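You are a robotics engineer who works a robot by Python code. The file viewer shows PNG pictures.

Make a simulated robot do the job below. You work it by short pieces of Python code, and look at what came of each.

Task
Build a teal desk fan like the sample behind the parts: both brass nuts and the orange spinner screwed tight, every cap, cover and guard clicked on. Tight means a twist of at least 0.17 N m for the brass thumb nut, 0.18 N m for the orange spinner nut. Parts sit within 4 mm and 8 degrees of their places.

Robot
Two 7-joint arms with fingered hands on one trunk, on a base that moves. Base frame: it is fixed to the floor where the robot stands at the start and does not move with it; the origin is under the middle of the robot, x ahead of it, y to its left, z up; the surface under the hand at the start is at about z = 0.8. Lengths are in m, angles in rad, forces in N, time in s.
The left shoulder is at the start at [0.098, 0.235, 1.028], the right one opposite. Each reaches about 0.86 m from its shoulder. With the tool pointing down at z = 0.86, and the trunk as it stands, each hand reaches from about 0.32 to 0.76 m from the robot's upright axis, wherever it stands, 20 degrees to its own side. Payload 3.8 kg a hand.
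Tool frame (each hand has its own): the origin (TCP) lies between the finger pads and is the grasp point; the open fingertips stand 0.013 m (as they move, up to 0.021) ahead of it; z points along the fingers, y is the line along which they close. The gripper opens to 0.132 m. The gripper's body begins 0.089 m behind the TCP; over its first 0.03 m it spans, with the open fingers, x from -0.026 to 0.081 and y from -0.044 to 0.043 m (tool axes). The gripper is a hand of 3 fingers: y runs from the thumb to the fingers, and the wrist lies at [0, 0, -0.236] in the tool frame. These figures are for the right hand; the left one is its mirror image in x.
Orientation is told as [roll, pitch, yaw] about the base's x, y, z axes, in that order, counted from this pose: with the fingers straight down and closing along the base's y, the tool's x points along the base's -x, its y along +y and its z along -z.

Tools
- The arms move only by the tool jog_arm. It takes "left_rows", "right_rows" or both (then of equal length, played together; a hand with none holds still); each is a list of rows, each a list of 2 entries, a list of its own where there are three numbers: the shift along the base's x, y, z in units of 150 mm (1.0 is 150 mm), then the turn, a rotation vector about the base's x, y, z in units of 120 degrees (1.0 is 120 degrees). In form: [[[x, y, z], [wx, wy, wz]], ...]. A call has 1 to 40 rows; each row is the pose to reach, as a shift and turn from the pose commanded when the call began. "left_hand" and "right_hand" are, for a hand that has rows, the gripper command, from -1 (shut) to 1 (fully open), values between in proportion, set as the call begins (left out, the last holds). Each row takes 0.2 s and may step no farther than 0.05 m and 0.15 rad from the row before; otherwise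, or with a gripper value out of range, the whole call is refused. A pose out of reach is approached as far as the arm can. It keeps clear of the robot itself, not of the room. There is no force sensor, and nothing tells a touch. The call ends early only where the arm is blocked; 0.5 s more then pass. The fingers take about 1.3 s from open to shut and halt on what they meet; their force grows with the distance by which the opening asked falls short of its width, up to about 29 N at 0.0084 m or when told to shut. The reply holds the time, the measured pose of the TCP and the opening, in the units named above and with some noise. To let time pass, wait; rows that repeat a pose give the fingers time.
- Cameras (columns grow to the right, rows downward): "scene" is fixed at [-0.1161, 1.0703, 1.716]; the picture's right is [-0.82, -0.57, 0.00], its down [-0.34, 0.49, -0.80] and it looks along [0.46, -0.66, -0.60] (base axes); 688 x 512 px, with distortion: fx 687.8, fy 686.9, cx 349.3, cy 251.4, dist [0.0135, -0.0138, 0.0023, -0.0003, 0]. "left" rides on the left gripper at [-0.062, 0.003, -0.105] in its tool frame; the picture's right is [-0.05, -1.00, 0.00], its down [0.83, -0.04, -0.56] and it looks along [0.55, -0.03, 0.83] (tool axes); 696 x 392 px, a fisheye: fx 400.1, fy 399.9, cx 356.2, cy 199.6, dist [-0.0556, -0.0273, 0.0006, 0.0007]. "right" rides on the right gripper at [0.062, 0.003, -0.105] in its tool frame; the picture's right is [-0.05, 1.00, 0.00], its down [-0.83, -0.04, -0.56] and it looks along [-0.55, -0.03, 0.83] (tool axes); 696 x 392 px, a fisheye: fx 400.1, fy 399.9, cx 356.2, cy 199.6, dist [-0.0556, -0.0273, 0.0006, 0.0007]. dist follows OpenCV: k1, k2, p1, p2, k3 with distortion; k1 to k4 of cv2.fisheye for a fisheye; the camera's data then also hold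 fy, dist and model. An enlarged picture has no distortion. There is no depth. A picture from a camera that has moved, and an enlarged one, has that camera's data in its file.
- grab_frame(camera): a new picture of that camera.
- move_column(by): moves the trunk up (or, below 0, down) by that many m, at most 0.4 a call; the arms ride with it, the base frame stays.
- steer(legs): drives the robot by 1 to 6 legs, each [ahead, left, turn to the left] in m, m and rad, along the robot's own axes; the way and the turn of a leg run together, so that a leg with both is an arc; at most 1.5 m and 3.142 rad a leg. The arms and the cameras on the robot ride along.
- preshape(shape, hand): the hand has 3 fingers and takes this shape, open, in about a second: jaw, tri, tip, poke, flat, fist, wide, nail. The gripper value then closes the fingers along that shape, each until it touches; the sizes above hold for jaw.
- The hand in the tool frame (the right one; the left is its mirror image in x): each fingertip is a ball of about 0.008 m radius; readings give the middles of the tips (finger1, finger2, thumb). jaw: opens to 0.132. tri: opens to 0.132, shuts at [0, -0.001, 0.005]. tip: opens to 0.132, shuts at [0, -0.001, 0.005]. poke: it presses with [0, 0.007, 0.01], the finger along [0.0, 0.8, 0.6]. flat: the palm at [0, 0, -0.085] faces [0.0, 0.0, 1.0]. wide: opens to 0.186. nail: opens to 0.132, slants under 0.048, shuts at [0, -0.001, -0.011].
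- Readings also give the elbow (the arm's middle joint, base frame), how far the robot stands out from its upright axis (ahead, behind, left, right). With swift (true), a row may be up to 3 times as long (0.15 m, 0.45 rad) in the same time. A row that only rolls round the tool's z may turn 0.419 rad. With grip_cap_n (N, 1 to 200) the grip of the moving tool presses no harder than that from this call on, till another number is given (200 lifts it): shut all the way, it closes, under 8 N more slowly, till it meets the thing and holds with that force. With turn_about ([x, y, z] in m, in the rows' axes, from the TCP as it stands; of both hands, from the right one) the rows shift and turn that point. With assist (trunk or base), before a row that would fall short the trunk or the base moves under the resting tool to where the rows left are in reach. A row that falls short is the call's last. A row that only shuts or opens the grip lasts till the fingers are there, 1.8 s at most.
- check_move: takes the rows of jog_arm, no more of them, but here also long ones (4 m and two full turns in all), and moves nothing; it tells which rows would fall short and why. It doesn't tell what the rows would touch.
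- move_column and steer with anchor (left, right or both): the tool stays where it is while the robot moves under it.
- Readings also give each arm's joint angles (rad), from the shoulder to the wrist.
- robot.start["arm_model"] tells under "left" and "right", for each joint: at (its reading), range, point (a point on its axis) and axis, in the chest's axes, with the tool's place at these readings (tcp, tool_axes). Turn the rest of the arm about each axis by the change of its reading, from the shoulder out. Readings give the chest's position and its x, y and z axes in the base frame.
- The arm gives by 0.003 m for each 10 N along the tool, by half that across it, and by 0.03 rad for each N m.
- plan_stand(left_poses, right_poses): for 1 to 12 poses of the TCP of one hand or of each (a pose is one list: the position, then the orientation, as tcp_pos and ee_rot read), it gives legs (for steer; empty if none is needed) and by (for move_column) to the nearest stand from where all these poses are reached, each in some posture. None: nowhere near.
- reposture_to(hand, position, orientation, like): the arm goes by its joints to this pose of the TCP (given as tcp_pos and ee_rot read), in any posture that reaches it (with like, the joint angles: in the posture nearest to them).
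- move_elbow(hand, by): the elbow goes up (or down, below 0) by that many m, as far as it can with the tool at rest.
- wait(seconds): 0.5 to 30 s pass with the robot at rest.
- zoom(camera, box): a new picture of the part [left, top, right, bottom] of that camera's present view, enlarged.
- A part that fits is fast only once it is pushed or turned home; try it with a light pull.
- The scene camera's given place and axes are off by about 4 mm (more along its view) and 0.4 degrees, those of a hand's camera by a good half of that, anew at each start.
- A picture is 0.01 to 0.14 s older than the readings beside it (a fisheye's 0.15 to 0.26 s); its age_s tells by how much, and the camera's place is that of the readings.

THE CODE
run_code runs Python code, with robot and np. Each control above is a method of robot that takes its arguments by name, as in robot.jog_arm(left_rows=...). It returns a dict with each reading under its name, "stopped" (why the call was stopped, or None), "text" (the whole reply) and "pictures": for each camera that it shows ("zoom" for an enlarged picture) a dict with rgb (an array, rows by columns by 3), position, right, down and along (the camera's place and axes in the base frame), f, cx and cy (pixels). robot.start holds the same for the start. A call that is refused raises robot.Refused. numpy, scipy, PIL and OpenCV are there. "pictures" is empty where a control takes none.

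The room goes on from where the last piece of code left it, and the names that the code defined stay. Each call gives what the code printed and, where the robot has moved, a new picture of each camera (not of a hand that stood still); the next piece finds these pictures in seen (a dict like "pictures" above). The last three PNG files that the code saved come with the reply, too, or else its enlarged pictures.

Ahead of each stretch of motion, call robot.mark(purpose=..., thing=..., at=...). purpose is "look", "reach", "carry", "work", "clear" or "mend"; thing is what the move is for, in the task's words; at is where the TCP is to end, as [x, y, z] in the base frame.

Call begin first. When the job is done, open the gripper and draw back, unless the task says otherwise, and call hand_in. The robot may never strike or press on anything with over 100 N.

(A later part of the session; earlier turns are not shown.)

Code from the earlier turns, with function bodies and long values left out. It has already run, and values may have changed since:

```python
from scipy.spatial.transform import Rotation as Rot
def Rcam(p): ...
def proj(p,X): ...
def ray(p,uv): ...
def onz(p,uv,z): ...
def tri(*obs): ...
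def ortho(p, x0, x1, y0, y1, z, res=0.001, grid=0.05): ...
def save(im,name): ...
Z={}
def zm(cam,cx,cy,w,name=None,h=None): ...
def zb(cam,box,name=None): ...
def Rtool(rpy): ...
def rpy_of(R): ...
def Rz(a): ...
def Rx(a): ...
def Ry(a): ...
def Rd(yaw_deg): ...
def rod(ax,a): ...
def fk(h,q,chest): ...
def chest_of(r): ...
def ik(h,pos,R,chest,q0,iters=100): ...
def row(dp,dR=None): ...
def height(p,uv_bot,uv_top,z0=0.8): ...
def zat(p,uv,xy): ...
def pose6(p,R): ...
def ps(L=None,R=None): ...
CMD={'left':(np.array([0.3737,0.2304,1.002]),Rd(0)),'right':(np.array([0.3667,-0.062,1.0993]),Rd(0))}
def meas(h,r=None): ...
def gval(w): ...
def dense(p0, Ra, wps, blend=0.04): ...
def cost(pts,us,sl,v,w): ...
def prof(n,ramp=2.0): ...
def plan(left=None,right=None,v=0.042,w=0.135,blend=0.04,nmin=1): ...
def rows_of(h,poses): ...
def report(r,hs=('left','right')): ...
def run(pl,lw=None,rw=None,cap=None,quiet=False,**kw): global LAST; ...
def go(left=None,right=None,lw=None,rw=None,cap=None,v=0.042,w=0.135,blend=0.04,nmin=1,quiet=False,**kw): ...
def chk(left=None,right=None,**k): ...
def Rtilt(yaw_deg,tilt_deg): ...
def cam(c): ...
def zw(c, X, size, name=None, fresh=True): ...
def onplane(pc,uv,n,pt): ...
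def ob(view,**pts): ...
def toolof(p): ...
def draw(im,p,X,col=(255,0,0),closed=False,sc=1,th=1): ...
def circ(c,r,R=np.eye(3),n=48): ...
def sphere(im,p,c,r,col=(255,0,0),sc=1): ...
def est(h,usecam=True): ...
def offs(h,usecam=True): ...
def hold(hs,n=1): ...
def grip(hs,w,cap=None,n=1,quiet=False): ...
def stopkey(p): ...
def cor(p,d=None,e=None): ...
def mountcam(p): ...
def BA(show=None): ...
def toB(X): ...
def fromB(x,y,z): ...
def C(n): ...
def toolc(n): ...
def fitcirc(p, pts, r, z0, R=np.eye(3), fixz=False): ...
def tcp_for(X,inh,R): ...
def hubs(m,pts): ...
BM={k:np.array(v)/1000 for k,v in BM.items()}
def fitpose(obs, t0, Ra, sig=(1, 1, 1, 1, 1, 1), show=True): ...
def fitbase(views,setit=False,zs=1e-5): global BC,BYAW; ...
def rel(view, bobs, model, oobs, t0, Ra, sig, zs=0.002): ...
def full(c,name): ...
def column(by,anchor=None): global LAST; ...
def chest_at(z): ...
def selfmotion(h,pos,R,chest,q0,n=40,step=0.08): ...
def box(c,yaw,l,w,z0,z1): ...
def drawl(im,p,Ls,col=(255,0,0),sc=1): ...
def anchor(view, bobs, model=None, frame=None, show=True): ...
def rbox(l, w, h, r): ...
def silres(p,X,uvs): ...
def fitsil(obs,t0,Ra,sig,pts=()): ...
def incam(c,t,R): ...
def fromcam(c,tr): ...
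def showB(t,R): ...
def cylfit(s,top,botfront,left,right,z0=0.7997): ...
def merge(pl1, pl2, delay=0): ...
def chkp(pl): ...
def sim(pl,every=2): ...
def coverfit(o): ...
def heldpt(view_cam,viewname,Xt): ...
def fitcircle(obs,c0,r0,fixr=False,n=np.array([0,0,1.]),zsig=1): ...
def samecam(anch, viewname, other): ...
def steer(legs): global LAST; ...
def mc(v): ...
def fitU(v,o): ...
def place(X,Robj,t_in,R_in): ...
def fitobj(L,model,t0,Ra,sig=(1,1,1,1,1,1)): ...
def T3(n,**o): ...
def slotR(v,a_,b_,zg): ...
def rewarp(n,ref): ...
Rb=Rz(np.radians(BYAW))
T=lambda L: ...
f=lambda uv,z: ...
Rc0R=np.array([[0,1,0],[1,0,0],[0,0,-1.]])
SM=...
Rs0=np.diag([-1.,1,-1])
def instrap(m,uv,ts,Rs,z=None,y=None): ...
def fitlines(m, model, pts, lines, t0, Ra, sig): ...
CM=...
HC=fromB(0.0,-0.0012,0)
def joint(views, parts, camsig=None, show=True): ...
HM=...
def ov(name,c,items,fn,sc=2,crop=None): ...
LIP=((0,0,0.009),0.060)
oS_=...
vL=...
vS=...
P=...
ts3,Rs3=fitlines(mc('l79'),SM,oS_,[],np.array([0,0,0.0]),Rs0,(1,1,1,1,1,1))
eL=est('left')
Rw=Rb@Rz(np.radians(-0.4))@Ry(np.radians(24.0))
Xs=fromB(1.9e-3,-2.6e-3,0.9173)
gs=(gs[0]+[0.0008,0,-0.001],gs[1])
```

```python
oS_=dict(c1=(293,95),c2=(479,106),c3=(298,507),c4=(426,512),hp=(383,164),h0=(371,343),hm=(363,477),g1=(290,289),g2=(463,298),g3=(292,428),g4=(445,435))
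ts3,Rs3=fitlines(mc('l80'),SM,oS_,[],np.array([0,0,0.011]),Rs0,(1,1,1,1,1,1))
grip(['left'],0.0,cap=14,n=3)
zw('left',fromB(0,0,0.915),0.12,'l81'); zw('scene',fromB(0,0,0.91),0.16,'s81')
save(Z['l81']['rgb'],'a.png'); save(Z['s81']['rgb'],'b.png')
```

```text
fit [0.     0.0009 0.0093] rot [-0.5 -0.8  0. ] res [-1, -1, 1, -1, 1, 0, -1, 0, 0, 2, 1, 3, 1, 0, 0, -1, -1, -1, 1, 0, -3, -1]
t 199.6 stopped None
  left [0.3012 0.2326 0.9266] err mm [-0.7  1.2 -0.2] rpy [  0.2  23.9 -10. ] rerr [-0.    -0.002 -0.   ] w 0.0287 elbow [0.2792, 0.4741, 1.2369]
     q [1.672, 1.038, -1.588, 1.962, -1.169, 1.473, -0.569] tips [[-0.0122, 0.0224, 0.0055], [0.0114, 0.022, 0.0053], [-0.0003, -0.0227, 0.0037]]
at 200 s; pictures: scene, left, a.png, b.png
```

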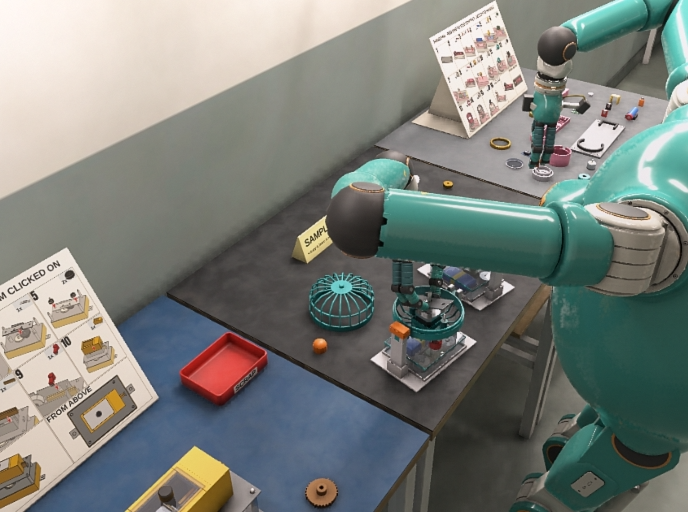

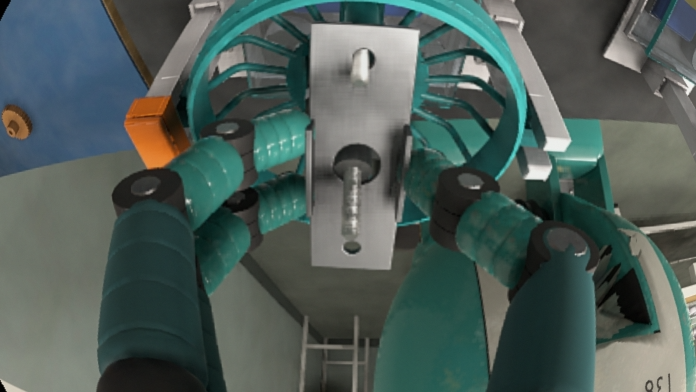

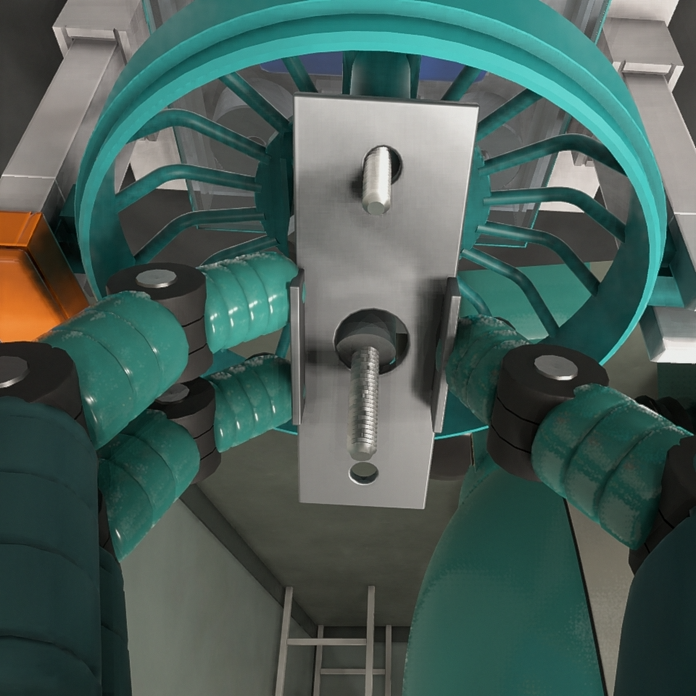

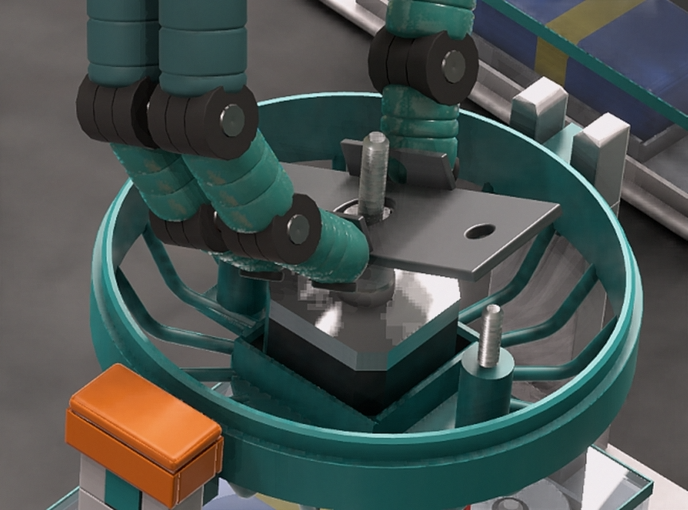

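```python
oS_=dict(c1=(294,96),c2=(478,107),c3=(299,503),c4=(425,508),hp=(382,164),h0=(371,341),hm=(363,473),g1=(290,288),g2=(461,297),g3=(292,424),g4=(443,432))
ts4,Rs4=fitlines(mc('l81'),SM,oS_,[],np.array([0,0,0.0095]),Rs0,(1,1,1,1,1,1))
p,R=CMD['left']; X0=p+R@ts4; Rw0=R@Rs4; showB(X0,Rw0)
b0=toB(X0); th0=np.degrees(Rot.from_matrix(Rb.T@Rw0).as_euler('xyz')[1])
rows=[]
for fr in(0.08,0.25,0.48,0.71,0.9,1.0):
    th=th0*(1-fr)
    cx=-1.5e-3*min(1,fr*2); cz=0.008*(np.sin(np.radians(th0))-np.sin(np.radians(th)))+0.002*min(1,fr*3)
    rows.append(place(fromB(b0[0]+cx,b0[1]+0.0006*fr,b0[2]+cz),Rb@Ry(np.radians(th)),ts4,Rs4))
print(rows[-1][0],np.degrees(rpy_of(rows[-1][1])))
robot.mark(purpose='mend',thing='strap levelled over the collar',at=rows[-1][0].tolist())
run({'left':rows})
zw('left',fromB(0,0,0.915),0.12,'l82'); zw('scene',fromB(0,0,0.91),0.16,'s82')
save(Z['l82']['rgb'],'a.png'); save(Z['s82']['rgb'],'b.png')
```

```text
fit [ 0.0002 -0.0001  0.0088] rot [ 0.5 -0.8 -0.2] res [-1, -1, 1, -1, 1, -1, -1, 0, 0, 3, 1, 3, 1, 0, 0, -1, 0, -2, 1, 1, -2, 0]
in base mm [  3.6  -3.3 918.9] rpy [-0.2 23.2  0.4]
[0.2972 0.2328 0.9328] [  0.4823   0.8046 -10.3223]
t 201.3 stopped None
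  left [0.2971 0.233  0.9336] err mm [-0.1  0.2  0.8] rpy [  0.5   0.8 -10.4] rerr [ 0.001 -0.    -0.002] w 0.0287 elbow [0.2467, 0.5139, 1.2567]
     q [1.702, 1.206, -1.567, 2.344, -1.548, 1.288, -0.279] tips [[-0.0122, 0.0224, 0.0055], [0.0114, 0.022, 0.0053], [-0.0003, -0.0227, 0.0037]]
at 201 s; pictures: scene, left, a.png, b.png
```

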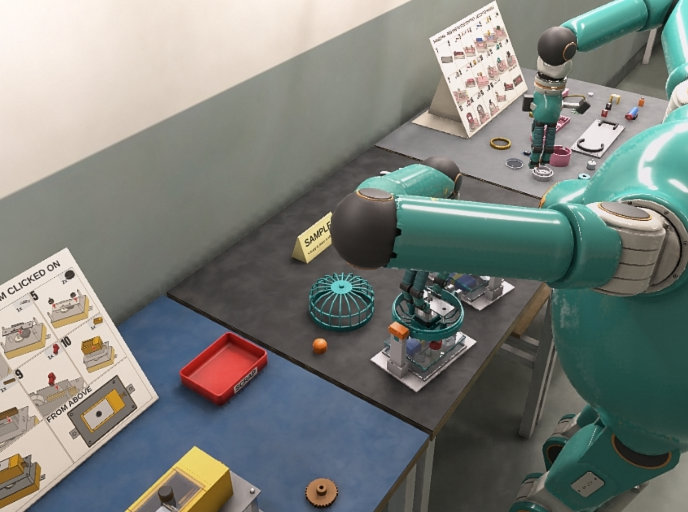

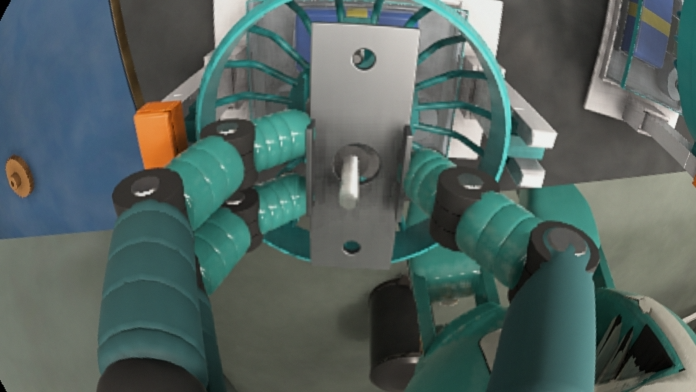

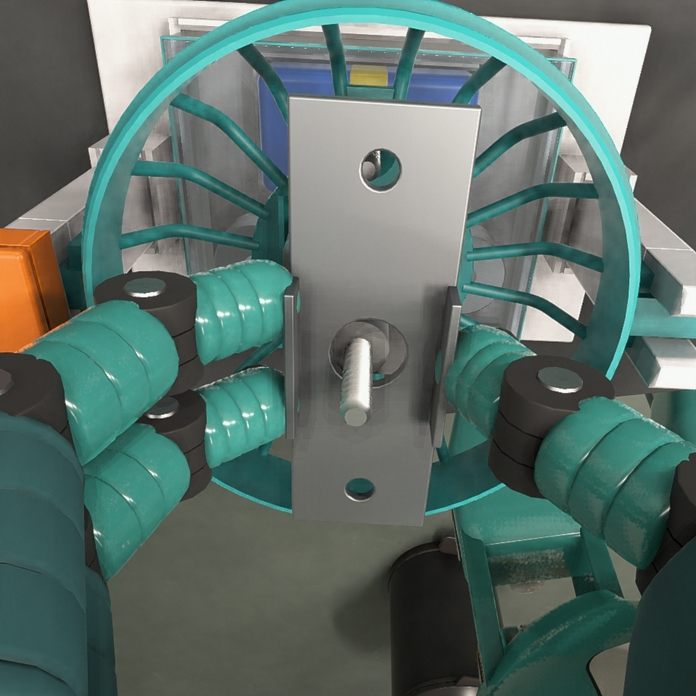

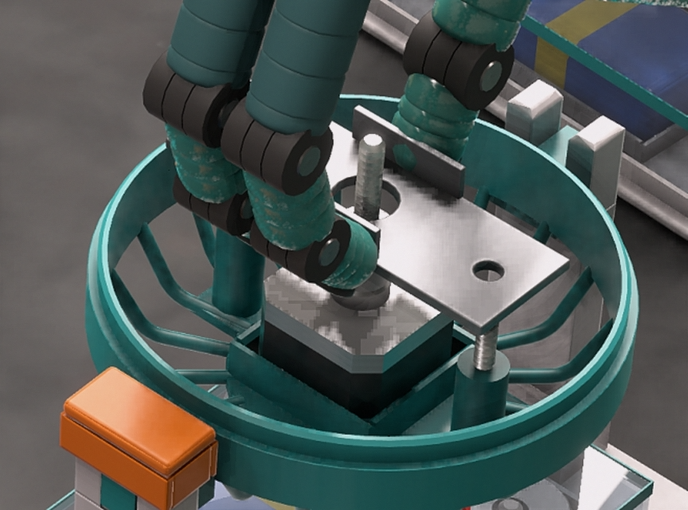

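```python
oS_=dict(c1=(289,97),c2=(481,108),c3=(293,520),c4=(422,526),hp=(380,170),h0=(368,353),hm=(360,488),g1=(284,293),g2=(460,303),g3=(286,437),g4=(442,445))
vL=(C('l82'),[('strap',k,uv) for k,uv in oS_.items()]+[('motor','tip',(355,416)),('head','sB',(369,170)),('motor',(0,0,0.0212),(360,348))],
    [('head',*LIP,uv) for uv in[(85,265),(130,112),(240,18),(510,32),(600,130),(636,260),(612,375),(470,505),(255,507)]])
vS=(C('s82'),[('strap',k,uv) for k,uv in dict(hm=(488,270),c4=(570,260),c3=(482,327),c1=(165,146),g4=(463,166),g2=(356,105)).items()]+[('motor',k,uv) for k,uv in dict(tip=(372,139),mg=(352,354),mh=(383,355),mf=(264,301)).items()]+[('head','bA',(484,366))],
    [('head',*LIP,uv) for uv in[(101,265),(135,183),(400,96),(570,168),(630,280),(560,400),(400,441),(260,420)]])
P,cs=joint([vL,vS],dict(head=(HM,P['head'][0],Rb,[.003,.003,.0005,.02,.02,.02]),motor=(HM,P['motor'][0],Rb,[.003,.003,.0005,.01,.01,.04]),strap=(SM,HC+[0,0,0.924],Rb,[.005,.005,.005,.05,.05,.05])))
d=Rb.T@(P['strap'][0]-P['motor'][0]); print('strap - motor',np.round(d*1000,1))
for nm,hk,sk in(('A','hm','sA'),('B','hp','sB')):
    print(nm,np.round(Rb.T@(P['strap'][0]+P['strap'][1]@SM[hk]-P['head'][0]-P['head'][1]@HM[sk])*1000,1))
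print('collar',np.round(Rb.T@(P['strap'][0]-P['motor'][0]-P['motor'][1]@[0,0,0.0212])*1000,1))
```

```text
res [-3, -7, 1, -5, 0, 0, 1, 3, 0, -3, 0, 1, 0, 3, -2, -1, 1, 1, -1, 1, -2, 3, 2, 1, 1, -4, 0, -1, -2, 4, 10, 12, 4, -2, -2, 1, 6, 3, 2, 2, 0, 3, 3, 1, -4, 3, 4, 2, 3, -1, -1, 0, 1, 0, 0, 1, 1, 0, -2, 2, -7, 2, 1, 3, 8, 1, -1]
head in base mm [ -0.4  -1.2 900.4] rpy [-0.9  0.4 -0.9]
motor in base mm [  1.   -1.4 899.2] rpy [-0.5 -0.2 -0.1]
strap in base mm [  2.   -3.1 923.1] rpy [-1.9  0.7 -0.1]
motor in head [ 1.4 -0.2 -1.2] [ 0.4 -0.6  0.8]
strap in head [ 2.3 -2.2 22.7] [-1.   0.3  0.7]
strap - motor [ 1.1 -1.7 23.9]
A [ 2.3 -2.5  9.9]
B [ 2.3 -1.6  9.6]
collar [ 1.1 -1.9  2.7]
at 201 s; pictures: none, as the robot has not moved
```

```python
p,R=CMD['left']; p2=p+Rb@[-0.0015,0.0019,0]
robot.mark(purpose='carry',thing='strap onto the studs',at=(p2-[0,0,0.023]).tolist())
run({'left':[(p2-[0,0,z],R) for z in(0.0005,0.001,0.003,0.006)]})
zw('left',fromB(0,0,0.91),0.12,'l83'); zw('scene',fromB(0,0,0.91),0.16,'s83')
save(Z['l83']['rgb'],'a.png'); save(Z['s83']['rgb'],'b.png')
```

```text
t 202.3 stopped None
  left [0.2959 0.233  0.9267] err mm [-0.1 -1.9 -0.1] rpy [  0.5   0.9 -10.4] rerr [ 0.001  0.001 -0.002] w 0.0287 elbow [0.2448, 0.5128, 1.2506]
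     q [1.688, 1.204, -1.574, 2.347, -1.567, 1.283, -0.272] tips [[-0.0122, 0.0224, 0.0055], [0.0114, 0.022, 0.0053], [-0.0003, -0.0227, 0.0037]]
at 202 s; pictures: scene, left, a.png, b.png
```

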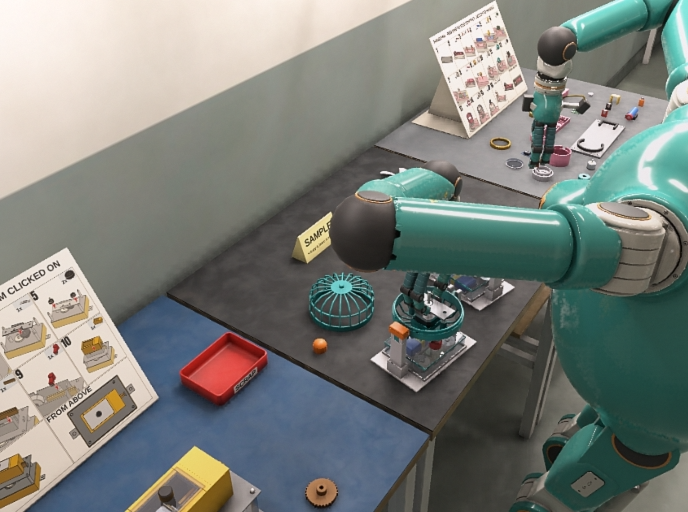

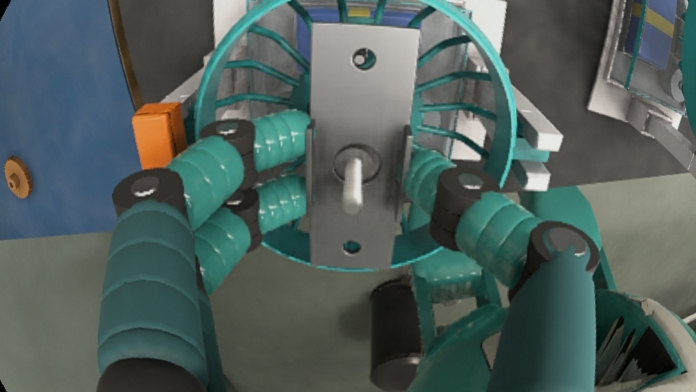

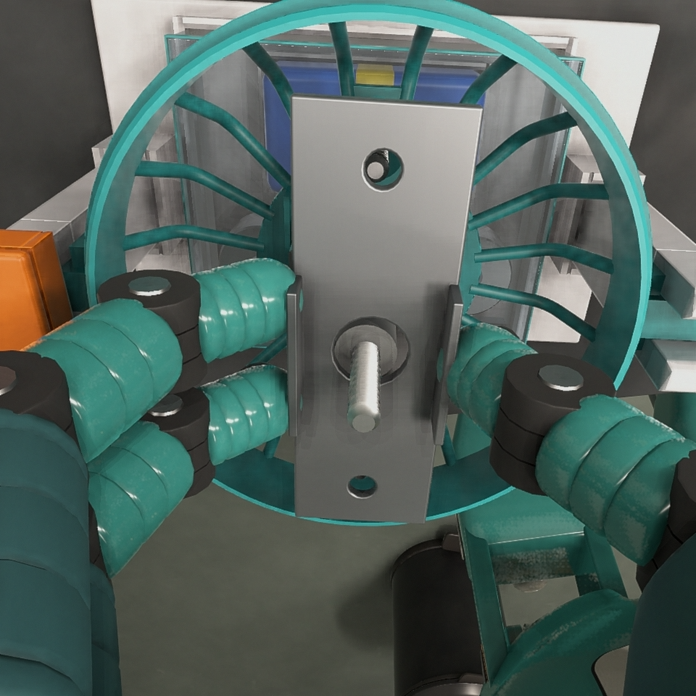

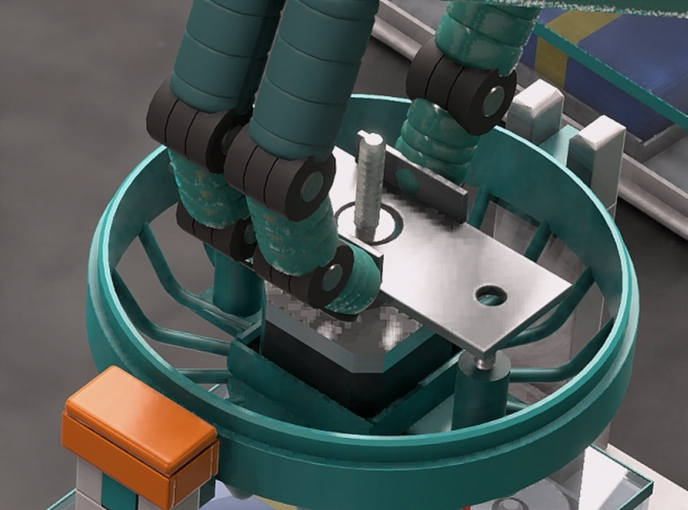

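```python
p,R=CMD['left']; p2=p+Rb@[-0.0007,0.0011,0]
run({'left':[(p2-[0,0,z],R) for z in(0.0005,0.002,0.005,0.008)]})
zw('left',fromB(0,0,0.905),0.12,'l84'); zw('scene',fromB(0,0,0.91),0.16,'s84')
save(Z['l84']['rgb'],'a.png'); save(Z['s84']['rgb'],'b.png')
```

```text
t 203.6 stopped None
  left [0.2949 0.2367 0.9201] err mm [-0.6  0.6  1.3] rpy [  0.5   0.9 -10.4] rerr [ 0.001  0.001 -0.002] w 0.0287 elbow [0.2447, 0.5119, 1.2475]
     q [1.67, 1.203, -1.581, 2.346, -1.588, 1.274, -0.272] tips [[-0.0122, 0.0224, 0.0055], [0.0114, 0.022, 0.0053], [-0.0003, -0.0227, 0.0037]]
at 204 s; pictures: scene, left, a.png, b.png
```

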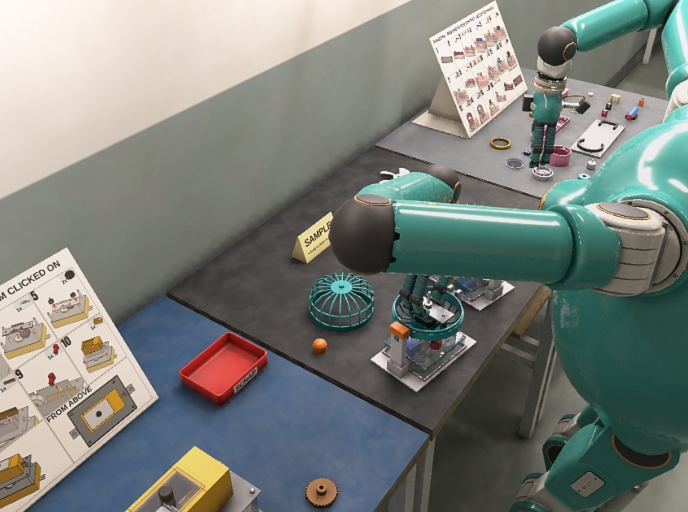

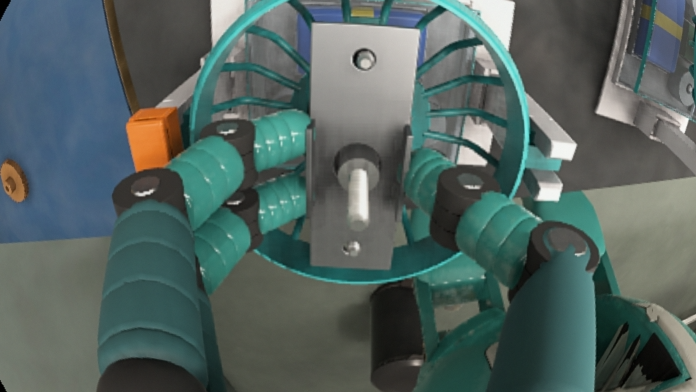

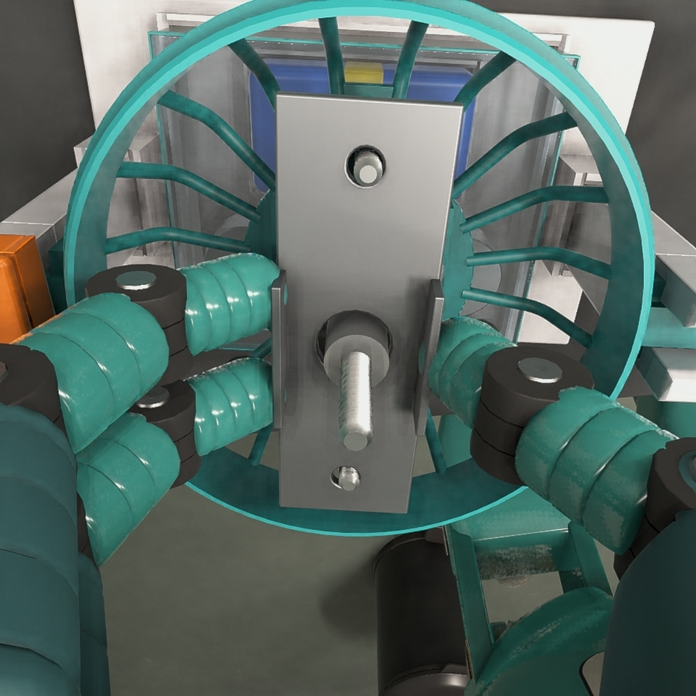

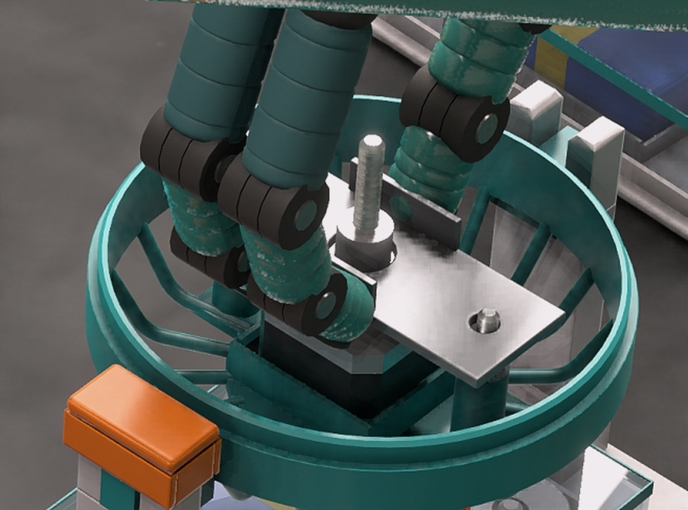

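```python
p,R=CMD['left']; p2=p+Rb@[0,-0.0004,0]
run({'left':[(p2-[0,0,z],R) for z in(0.003,0.007,0.0105)]})
zw('left',fromB(0,0,0.905),0.12,'l85'); zw('scene',fromB(0,0,0.91),0.16,'s85')
save(Z['l85']['rgb'],'a.png'); save(Z['s85']['rgb'],'b.png')
tc2,Rc2=fitlines(mc('r76'),CM,dict(f1=(198,247),k1=(192,304),t1=(207,343),t4=(200,487),t3=(519,504)),[('f1','f2',(376,262)),('k1','k2',(397,318)),('t1','t2',(480,363)),('t2','t3',(545,420))],np.array([0,0.003,0.016]),Rc0R,(1,1,0.001,0.1,0.1,1))
```

```text
t 204.5 stopped None
  left [0.2954 0.2369 0.91  ] err mm [-0.   1.2  1.7] rpy [  0.5   0.8 -10.5] rerr [ 0.001 -0.    -0.004] w 0.0279 elbow [0.2479, 0.5151, 1.2433]
     q [1.667, 1.194, -1.614, 2.346, -1.62, 1.25, -0.264] tips [[-0.0118, 0.021, 0.0045], [0.013, 0.0215, 0.0049], [0.0002, -0.0216, 0.0044]]
 fit [-0.0031  0.0042  0.0176] rot [2.7 2.2 8.8] res [0, 0, 2, -2, 1, 2, 0, 2, 2, 3, 2, 2, 0, -4]
at 205 s; pictures: scene, left, a.png, b.png
```

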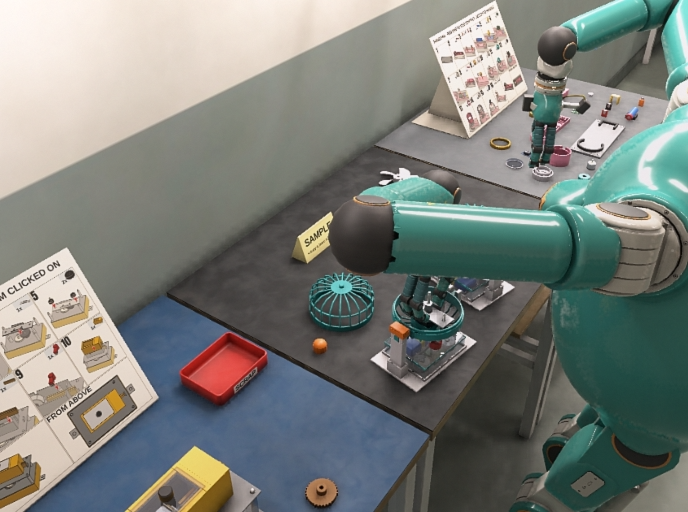

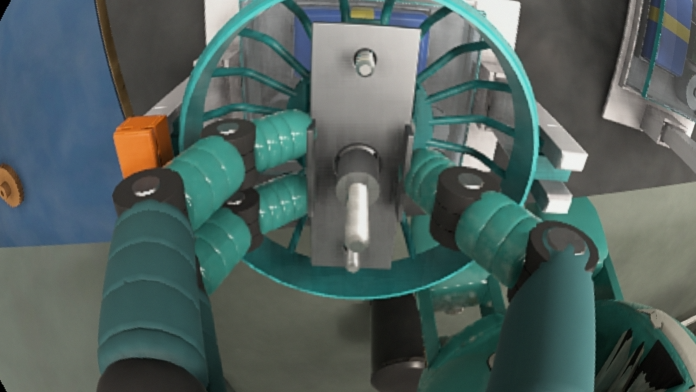

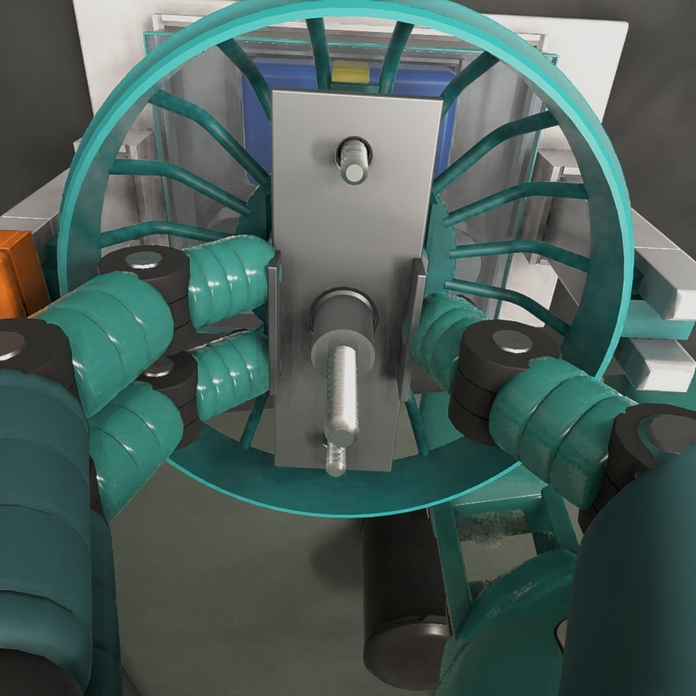

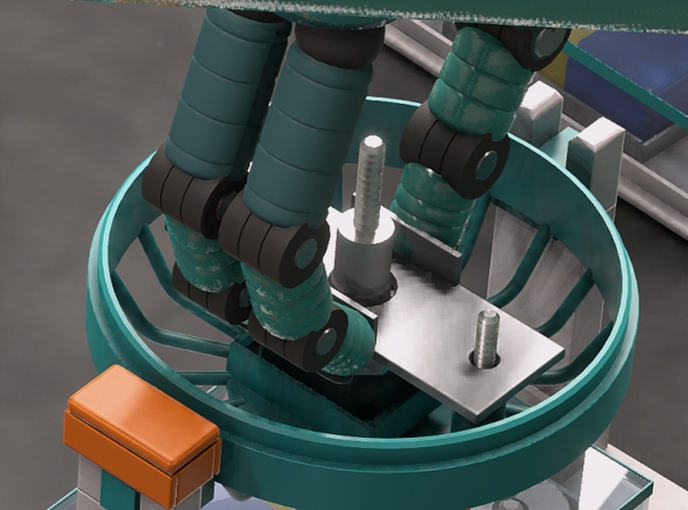

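```python
print([ (j['range']) for j in robot.start['arm_model']['left']['joints']] if 'joints' in robot.start['arm_model']['left'] else robot.start['arm_model']['left'])
def Rhold(tilt,sw=0): return Rb@Rz(np.radians(sw))@Rx(np.radians(-tilt))@Rb.T@Rd(-100.1)
RH=Rhold(75); print(np.round(RH,2))
HOLD=fromB(0,0.0758,0.857)-RH@[0,0,0.005]
p,R=CMD['left']
pL=plan(left=[(p+[0,0,0.075],R),(fromB(0.0,0.12,0.99),Rb@Rx(np.radians(-25))@Rb.T@Rd(-45)),(fromB(0,0.17,0.90),Rhold(68)),(HOLD-RH@[0,0,0.05],RH),(HOLD,RH)],blend=0.03)
pL['left']=[CMD['left']]*2+pL['left']
sim(pL,2); chkp(pL)
```

```text
{'at': [1.96297, 1.42942, -0.63827, 2.15251, -1.02311, 2.00992, -0.20909], 'range': [[-1.15192, 2.96706], [-0.40143, 2.56563], [-2.56563, 2.56563], [0.03491, 2.51327], [-2.86234, 2.86234], [-2.00713, 2.00713], [-3.00197, 3.00197]], 'point': [[0.02, 0.1739, 0.0], [0.0389, 0.2346, 0.0269], [0.077, 0.3135, 0.0679], [0.1717, 0.482, 0.1879], [0.1791, 0.4094, 0.2558], [0.1675, 0.2302, 0.3492], [0.1958, 0.2302, 0.302]], 'axis': [[0.0, -0.9553, -0.2955], [-0.3822, -0.2731, 0.8828], [-0.3947, -0.8156, -0.4232], [0.8988, -0.2471, -0.3622], [0.0575, 0.8854, -0.4613], [0.8391, 0.2076, 0.5028], [-0.514, 0.0001, 0.8578]], 'slides': [False, False, False, False, False, False, False], 'tcp': [0.289, 0.2302, 0.1465], 'tool_axes': [[-0.8578, 0.0, -0.514], [0.0, 1.0, -0.0001], [0.514, -0.0001, -0.8578]]}
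[[ 0.05  0.98 -0.17]
 [ 0.25 -0.18 -0.95]
 [-0.97 -0.   -0.26]]
0  l [0.295 0.236 0.908] el [0.25 0.51 1.24] e0 gap 0.43
2  l [0.295 0.236 0.919] el [0.25 0.51 1.25] e0 gap 0.43
4  l [0.297 0.247 0.98 ] el [0.22 0.53 1.28] e0 gap 0.44
6  l [0.304 0.282 0.986] el [0.15 0.57 1.28] e0 gap 0.47
8  l [0.311 0.324 0.988] el [0.1  0.59 1.28] e0 gap 0.47
10  l [0.316 0.354 0.981] el [0.08 0.6  1.27] e0 gap 0.47
12  l [0.319 0.368 0.965] el [0.07 0.6  1.27] e0 gap 0.47
14  l [0.321 0.378 0.945] el [0.08 0.61 1.26] e0 gap 0.47
16  l [0.323 0.389 0.926] el [0.05 0.61 1.11] e0 gap 0.48
18  l [0.323 0.395 0.91 ] el [0.07 0.53 0.96] e0 gap 0.48
20  l [0.312 0.344 0.885] el [0.06 0.48 0.92] e25 gap 0.48
22  l [0.307 0.31  0.869] el [0.06 0.45 0.9 ] e17 gap 0.48
{'left': [0.26, 0.48, 0.33, 1.54, -1.35, 2.01, -3.0]}
23 rows: left hand would fall short: row 20, 21, 22, 23 (row 20: joint 6, 7 at its end (1 is at the shoulder); short by 0.018 m and 0.087 rad; another posture of the arm reaches the last pose; with assist the robot looks for a place from which the rows are in reach)
left fingertips at the last pose, as now bent (base frame): [[0.328, 0.303, 0.869], [0.329, 0.31, 0.846], [0.287, 0.315, 0.858]]
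at 205 s; pictures: scene
```

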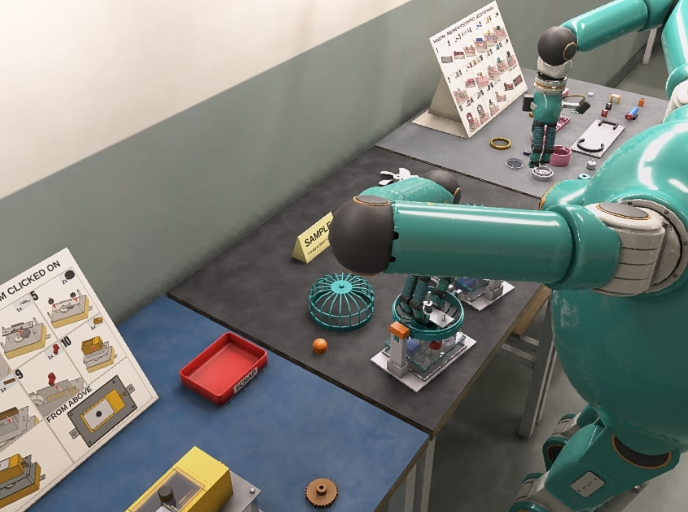

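```python
def Rhold(tilt,sw=0): return Rb@Rz(np.radians(sw))@Rx(np.radians(-tilt))@Rb.T@Rd(79.9)
for tilt in(60,68):
    RH=Rhold(tilt); HOLD=fromB(0,0.0758,0.860)-RH@[0,0,0.005]
    print(tilt,'camera corner',HOLD+RH@[-0.081,0,-0.089],'cam',HOLD+RH@[-0.062,0,-0.105])
    p,R=CMD['left']
    pL=plan(left=[(p+[0,0,0.075],R),(fromB(0.0,0.12,0.99),Rb@Rx(np.radians(-20))@Rb.T@Rd(40)),(fromB(0,0.16,0.91),Rhold(tilt-10)),(HOLD-RH@[0,0,0.045],RH),(HOLD,RH)],blend=0.03)
    pL['left']=[CMD['left']]*2+pL['left']
    sim(pL,3); chkp(pL)
```

```text
60 camera corner [0.3299 0.4305 0.8369] cam [0.3307 0.4348 0.8613]
0  l [0.295 0.236 0.908] el [0.25 0.51 1.24] e0 gap 0.43
3  l [0.295 0.236 0.949] el [0.24 0.51 1.27] e0 gap 0.43
6  l [0.302 0.273 0.985] el [0.18 0.55 1.28] e0 gap 0.47
9  l [0.311 0.322 0.988] el [0.12 0.59 1.28] e0 gap 0.47
12  l [0.317 0.359 0.976] el [0.09 0.6  1.28] e0 gap 0.47
15  l [0.321 0.378 0.941] el [0.1  0.6  1.26] e0 gap 0.47
18  l [0.321 0.379 0.902] el [0.12 0.6  1.23] e0 gap 0.47
21  l [0.309 0.315 0.863] el [0.15 0.59 1.19] e0 gap 0.48
{'left': [1.18, 1.49, -1.73, 1.72, -0.23, 0.99, -0.63]}
22 rows: every row is in reach
left fingertips at the last pose, as now bent (base frame): [[0.288, 0.32, 0.85], [0.286, 0.308, 0.871], [0.33, 0.307, 0.861]]
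68 camera corner [0.3291 0.4261 0.8201] cam [0.3305 0.4337 0.8437]
0  l [0.295 0.236 0.908] el [0.25 0.51 1.24] e0 gap 0.43
3  l [0.295 0.236 0.948] el [0.24 0.51 1.27] e0 gap 0.43
6  l [0.302 0.271 0.985] el [0.18 0.55 1.28] e0 gap 0.47
9  l [0.31  0.32  0.988] el [0.13 0.59 1.28] e0 gap 0.47
12  l [0.317 0.356 0.978] el [0.09 0.6  1.28] e0 gap 0.47
15  l [0.32  0.375 0.948] el [0.1  0.6  1.26] e0 gap 0.47
18  l [0.322 0.386 0.919] el [0.12 0.6  1.23] e0 gap 0.47
21  l [0.311 0.324 0.866] el [0.15 0.59 1.17] e0 gap 0.48
22  l [0.309 0.315 0.862] el [0.15 0.59 1.17] e0 gap 0.48
{'left': [1.11, 1.43, -1.72, 1.61, -0.09, 1.12, -0.76]}
23 rows: every row is in reach
left fingertips at the last pose, as now bent (base frame): [[0.288, 0.318, 0.849], [0.287, 0.309, 0.872], [0.33, 0.307, 0.861]]
at 205 s; pictures: scene
```

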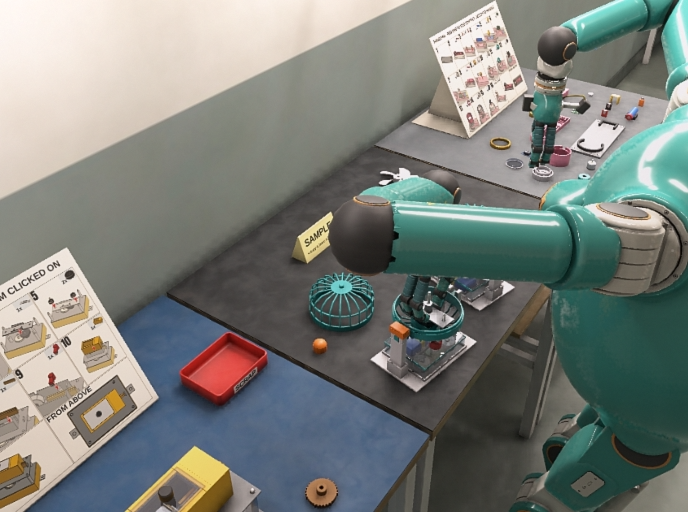

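```python
RH=Rhold(68); HOLD=fromB(0,0.0762,0.860)-RH@[0,0,0.005]
p,R=CMD['left']
pL=plan(left=[(p+[0,0,0.075],R),(fromB(0.0,0.12,0.99),Rb@Rx(np.radians(-20))@Rb.T@Rd(40)),(fromB(0,0.16,0.915),Rhold(58)),(HOLD-RH@[0,0,0.045],RH),(HOLD,RH)],blend=0.03)
pL['left']=[CMD['left']]*2+pL['left']+[(HOLD,RH)]*0
Rc2c=Rot.from_rotvec(np.radians([1.9,3.0,8.5])).as_matrix()@Rc0R; tc2c=np.array([-0.0036,0.0042,0.0163])
RbR=Rb@Rz(np.pi)
hovR=place(fromB(0.0003,-0.076,0.9145),RbR,tc2c,Rc2c); print(hovR[0],np.degrees(rpy_of(hovR[1])))
pR=plan(right=[(np.array([0.30,-0.08,1.035]),Rd(50)),(np.array([0.295,0.10,1.035]),hovR[1]),(hovR[0]+[0,-0.003,0.05],hovR[1]),(hovR[0]+[0,0,0.012],hovR[1])],blend=0.03,v=0.036)
pR['right']+=[(hovR[0]+[0,0,0.004],hovR[1]),hovR]
print(len(pL['left']),len(pR['right']))
pl=merge(pL,pR,len(pL['left'])-len(pR['right'])); sim(pl,2); chkp(pl)
```

```text
[0.2867 0.1563 0.9304] [ 1.6725 -3.1293 88.3537]
23 16
0  l [0.295 0.236 0.908] el [0.25 0.51 1.24] e0 r [ 0.29 -0.2   1.02] el [ 0.14 -0.46  1.29] e0 gap 0.43
2  l [0.295 0.236 0.918] el [0.25 0.51 1.25] e0 r [ 0.29 -0.2   1.02] el [ 0.14 -0.46  1.29] e0 gap 0.43
4  l [0.297 0.246 0.979] el [0.22 0.53 1.28] e0 r [ 0.29 -0.2   1.02] el [ 0.14 -0.46  1.29] e0 gap 0.44
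6  l [0.302 0.271 0.985] el [0.18 0.55 1.28] e0 r [ 0.29 -0.2   1.02] el [ 0.14 -0.46  1.29] e0 gap 0.47
8  l [0.307 0.304 0.987] el [0.14 0.58 1.28] e0 r [ 0.293 -0.165  1.024] el [ 0.18 -0.44  1.3 ] e0 gap 0.47
10  l [0.313 0.335 0.988] el [0.11 0.59 1.28] e0 r [ 0.298 -0.096  1.033] el [ 0.24 -0.39  1.3 ] e0 gap 0.43
12  l [0.317 0.356 0.979] el [0.09 0.6  1.28] e0 r [ 0.299 -0.029  1.035] el [ 0.28 -0.33  1.3 ] e0 gap 0.39
14  l [0.319 0.369 0.961] el [0.1  0.6  1.27] e0 r [0.297 0.041 1.035] el [ 0.31 -0.27  1.3 ] e0 gap 0.34
16  l [0.321 0.38  0.94 ] el [0.11 0.6  1.25] e0 r [0.294 0.103 1.027] el [ 0.32 -0.21  1.29] e0 gap 0.29
18  l [0.322 0.385 0.923] el [0.12 0.6  1.23] e0 r [0.287 0.149 0.977] el [ 0.33 -0.16  1.26] e0 gap 0.24
20  l [0.316 0.351 0.879] el [0.15 0.59 1.18] e0 r [0.287 0.156 0.942] el [ 0.33 -0.15  1.24] e0 gap 0.21
22  l [0.309 0.315 0.862] el [0.15 0.59 1.17] e0 r [0.287 0.156 0.93 ] el [ 0.33 -0.15  1.23] e0 gap 0.17
{'left': [1.11, 1.43, -1.73, 1.61, -0.09, 1.12, -0.76], 'right': [1.84, 0.38, -1.49, 1.82, 1.66, -1.28, -1.31]}
23 rows: every row is in reach
left fingertips at the last pose, as now bent (base frame): [[0.288, 0.319, 0.849], [0.287, 0.31, 0.872], [0.33, 0.308, 0.861]]
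right fingertips at the last pose, as now bent (base frame): [[0.272, 0.144, 0.927], [0.261, 0.169, 0.926], [0.303, 0.155, 0.926]]
at 205 s; pictures: scene
```

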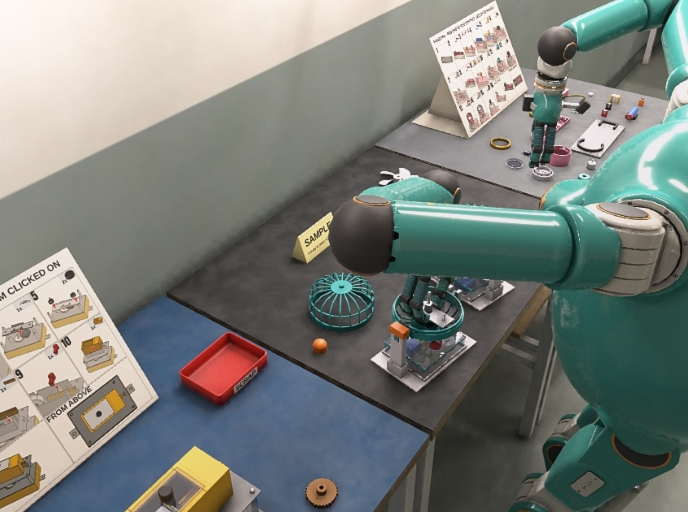

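```python
robot.mark(purpose='carry',thing='second orange cap to the right upright (left hand lets go of the strap and goes to steady the fan)',at=hovR[0].tolist())
run(pl,lw=0.048,cap=10)
zw('right',fromB(0,-0.0758,0.905),0.065,'r86'); zw('scene',fromB(0,-0.04,0.90),0.16,'s86'); full('left','l86')
save(Z['r86']['rgb'],'a.png'); save(Z['s86']['rgb'],'b.png')
```

```text
t 210.6 stopped None
  left [0.3076 0.314  0.8621] err mm [-1.8 -1.4  0.2] rpy [-0.2 67.7 79.6] rerr [ 0.004 -0.002 -0.001] w 0.048 elbow [0.151, 0.5888, 1.1674]
     q [1.087, 1.436, -1.684, 1.616, -0.115, 1.121, -0.744] tips [[-0.0119, 0.0324, 0.0062], [0.0117, 0.0314, 0.0053], [-0.0002, -0.0328, 0.0037]]
  right [0.2859 0.156  0.9307] err mm [-0.8 -0.3  0.3] rpy [ 1.8 -3.3 88.2] rerr [ 0.002  0.002 -0.002] w 0.0232 elbow [0.3327, -0.1497, 1.223]
     q [1.817, 0.377, -1.463, 1.826, 1.641, -1.306, -1.306] tips [[0.0126, 0.0136, 0.0031], [-0.0118, 0.0236, 0.0051], [0.001, -0.0176, 0.0041]]
at 211 s; pictures: scene, right, left, a.png, b.png
```

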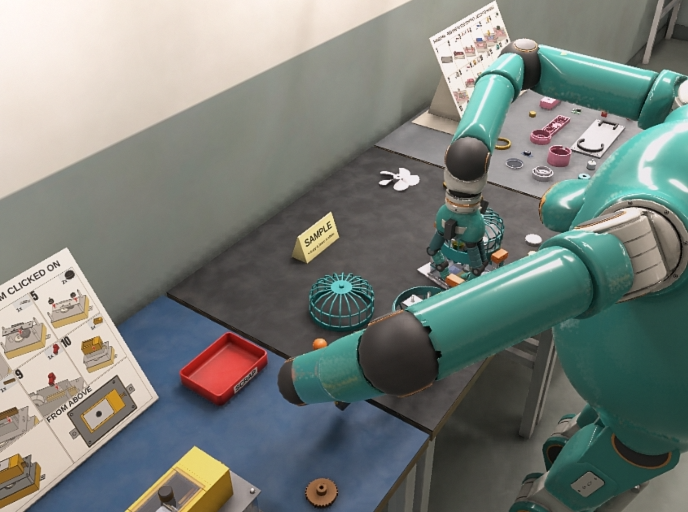

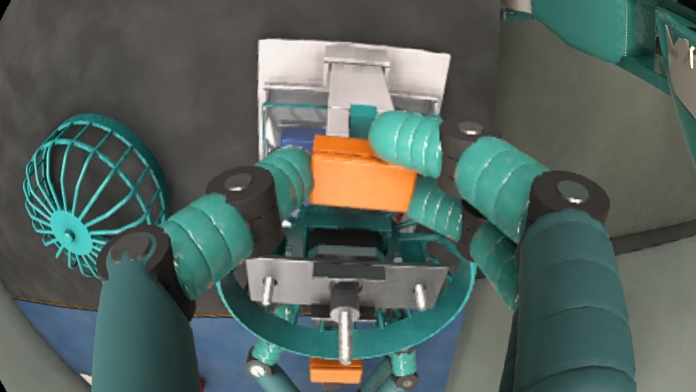

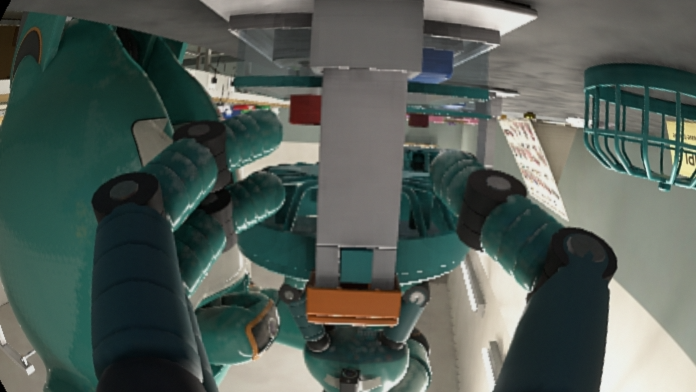

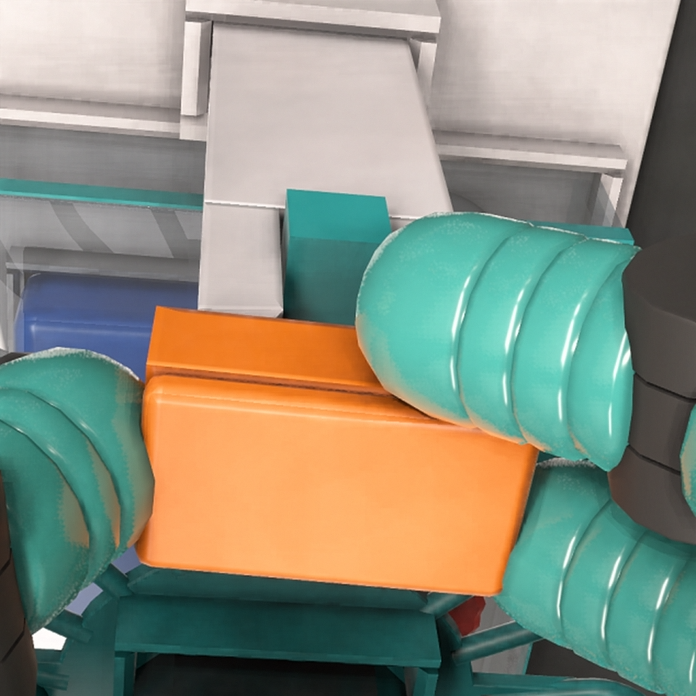

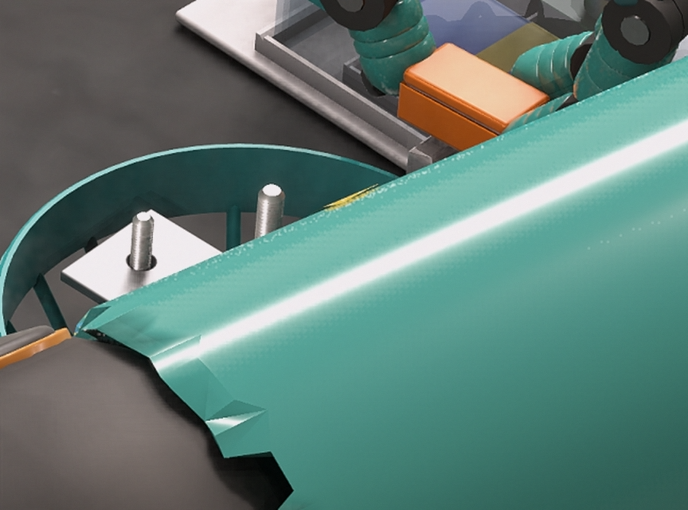

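```python
UR=dict(sf=(0.013,-0.006,0),sn=(-0.013,-0.006,0),pf=(0.013,-0.006,0.0231),pfi=(0.013,0.006,0.0231),tf=(0.0052,-0.006,0),tp=(0.0052,-0.006,0.0231))
BMs={k:np.array(v)-[0,0,0.8843] for k,v in BM.items()}
vR=(C('r86'),[('up','sf',(203,202)),('up','pf',(198,311)),('up','tf',(279,208)),('base','sRa',(185,12)),('base','cv4',(633,243))]+[('cap',k,uv) for k,uv in dict(f1=(155,306),k1=(145,364),t1=(160,406),t4=(152,559),t3=(496,585)).items()],[])
vS=(C('s86'),[('up','pfi',(408,152))]+[('cap',k,uv) for k,uv in dict(f4=(398,118),k4=(400,81),t4=(408,72),t1=(446,44),t3=(507,122),t2=(547,96)).items()],[])
P2,cs2=joint([vR,vS],dict(up=(UR,fromB(0,-0.0758,0.8843),Rb,[.002,.002,.0003,.02,.02,.02]),base=(BMs,fromB(0,0,0.8843),Rb,[.001,.001,.0003,.001,.001,.005]),cap=(CM,fromB(0,-0.076,0.9145),RbR,[.005,.005,.002,.05,.05,.05])))
capL=box(np.zeros(3),0,0.0316,0.017,0,0.01)+box(np.zeros(3),0,0.0288,0.0146,0.015,0.015)[:1]; upL=box(np.zeros(3),0,0.026,0.012,0,0.0231)
ov('r86',cs2[0],[(P2['up'],upL,(0,0,255)),(P2['cap'],capL,(255,0,0))],'a.png',sc=1)
ov('s86',cs2[1],[(P2['up'],upL,(0,0,255)),(P2['cap'],capL,(255,0,0))],'b.png',sc=3,crop=(330,0,640,230))
```

```text
res [0, 0, 0, 0, 0, 0, 1, -1, -1, 1, 0, 0, 1, -3, -1, 1, 0, 2, 0, 0, 0, -1, -2, 1, -1, 4, 1, -3, 2, -1, 0, 0, -1, -1]
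up in base mm [  0.5 -76.8 884.1] rpy [-0.7 -0.1 -0. ]
base in base mm [ -0.5   0.5 884.4] rpy [-0.  -0.   0.5]
cap in base mm [  1.4 -78.1 915.3] rpy [ -1.7  -1.1 179.6]
base in up [-1.  77.4  1.1] [0.7 0.1 0.6]
cap in up [ 0.9 -1.6 31.1] [ -2.4  -1.2 179.6]
at 211 s; pictures: a.png, b.png
```

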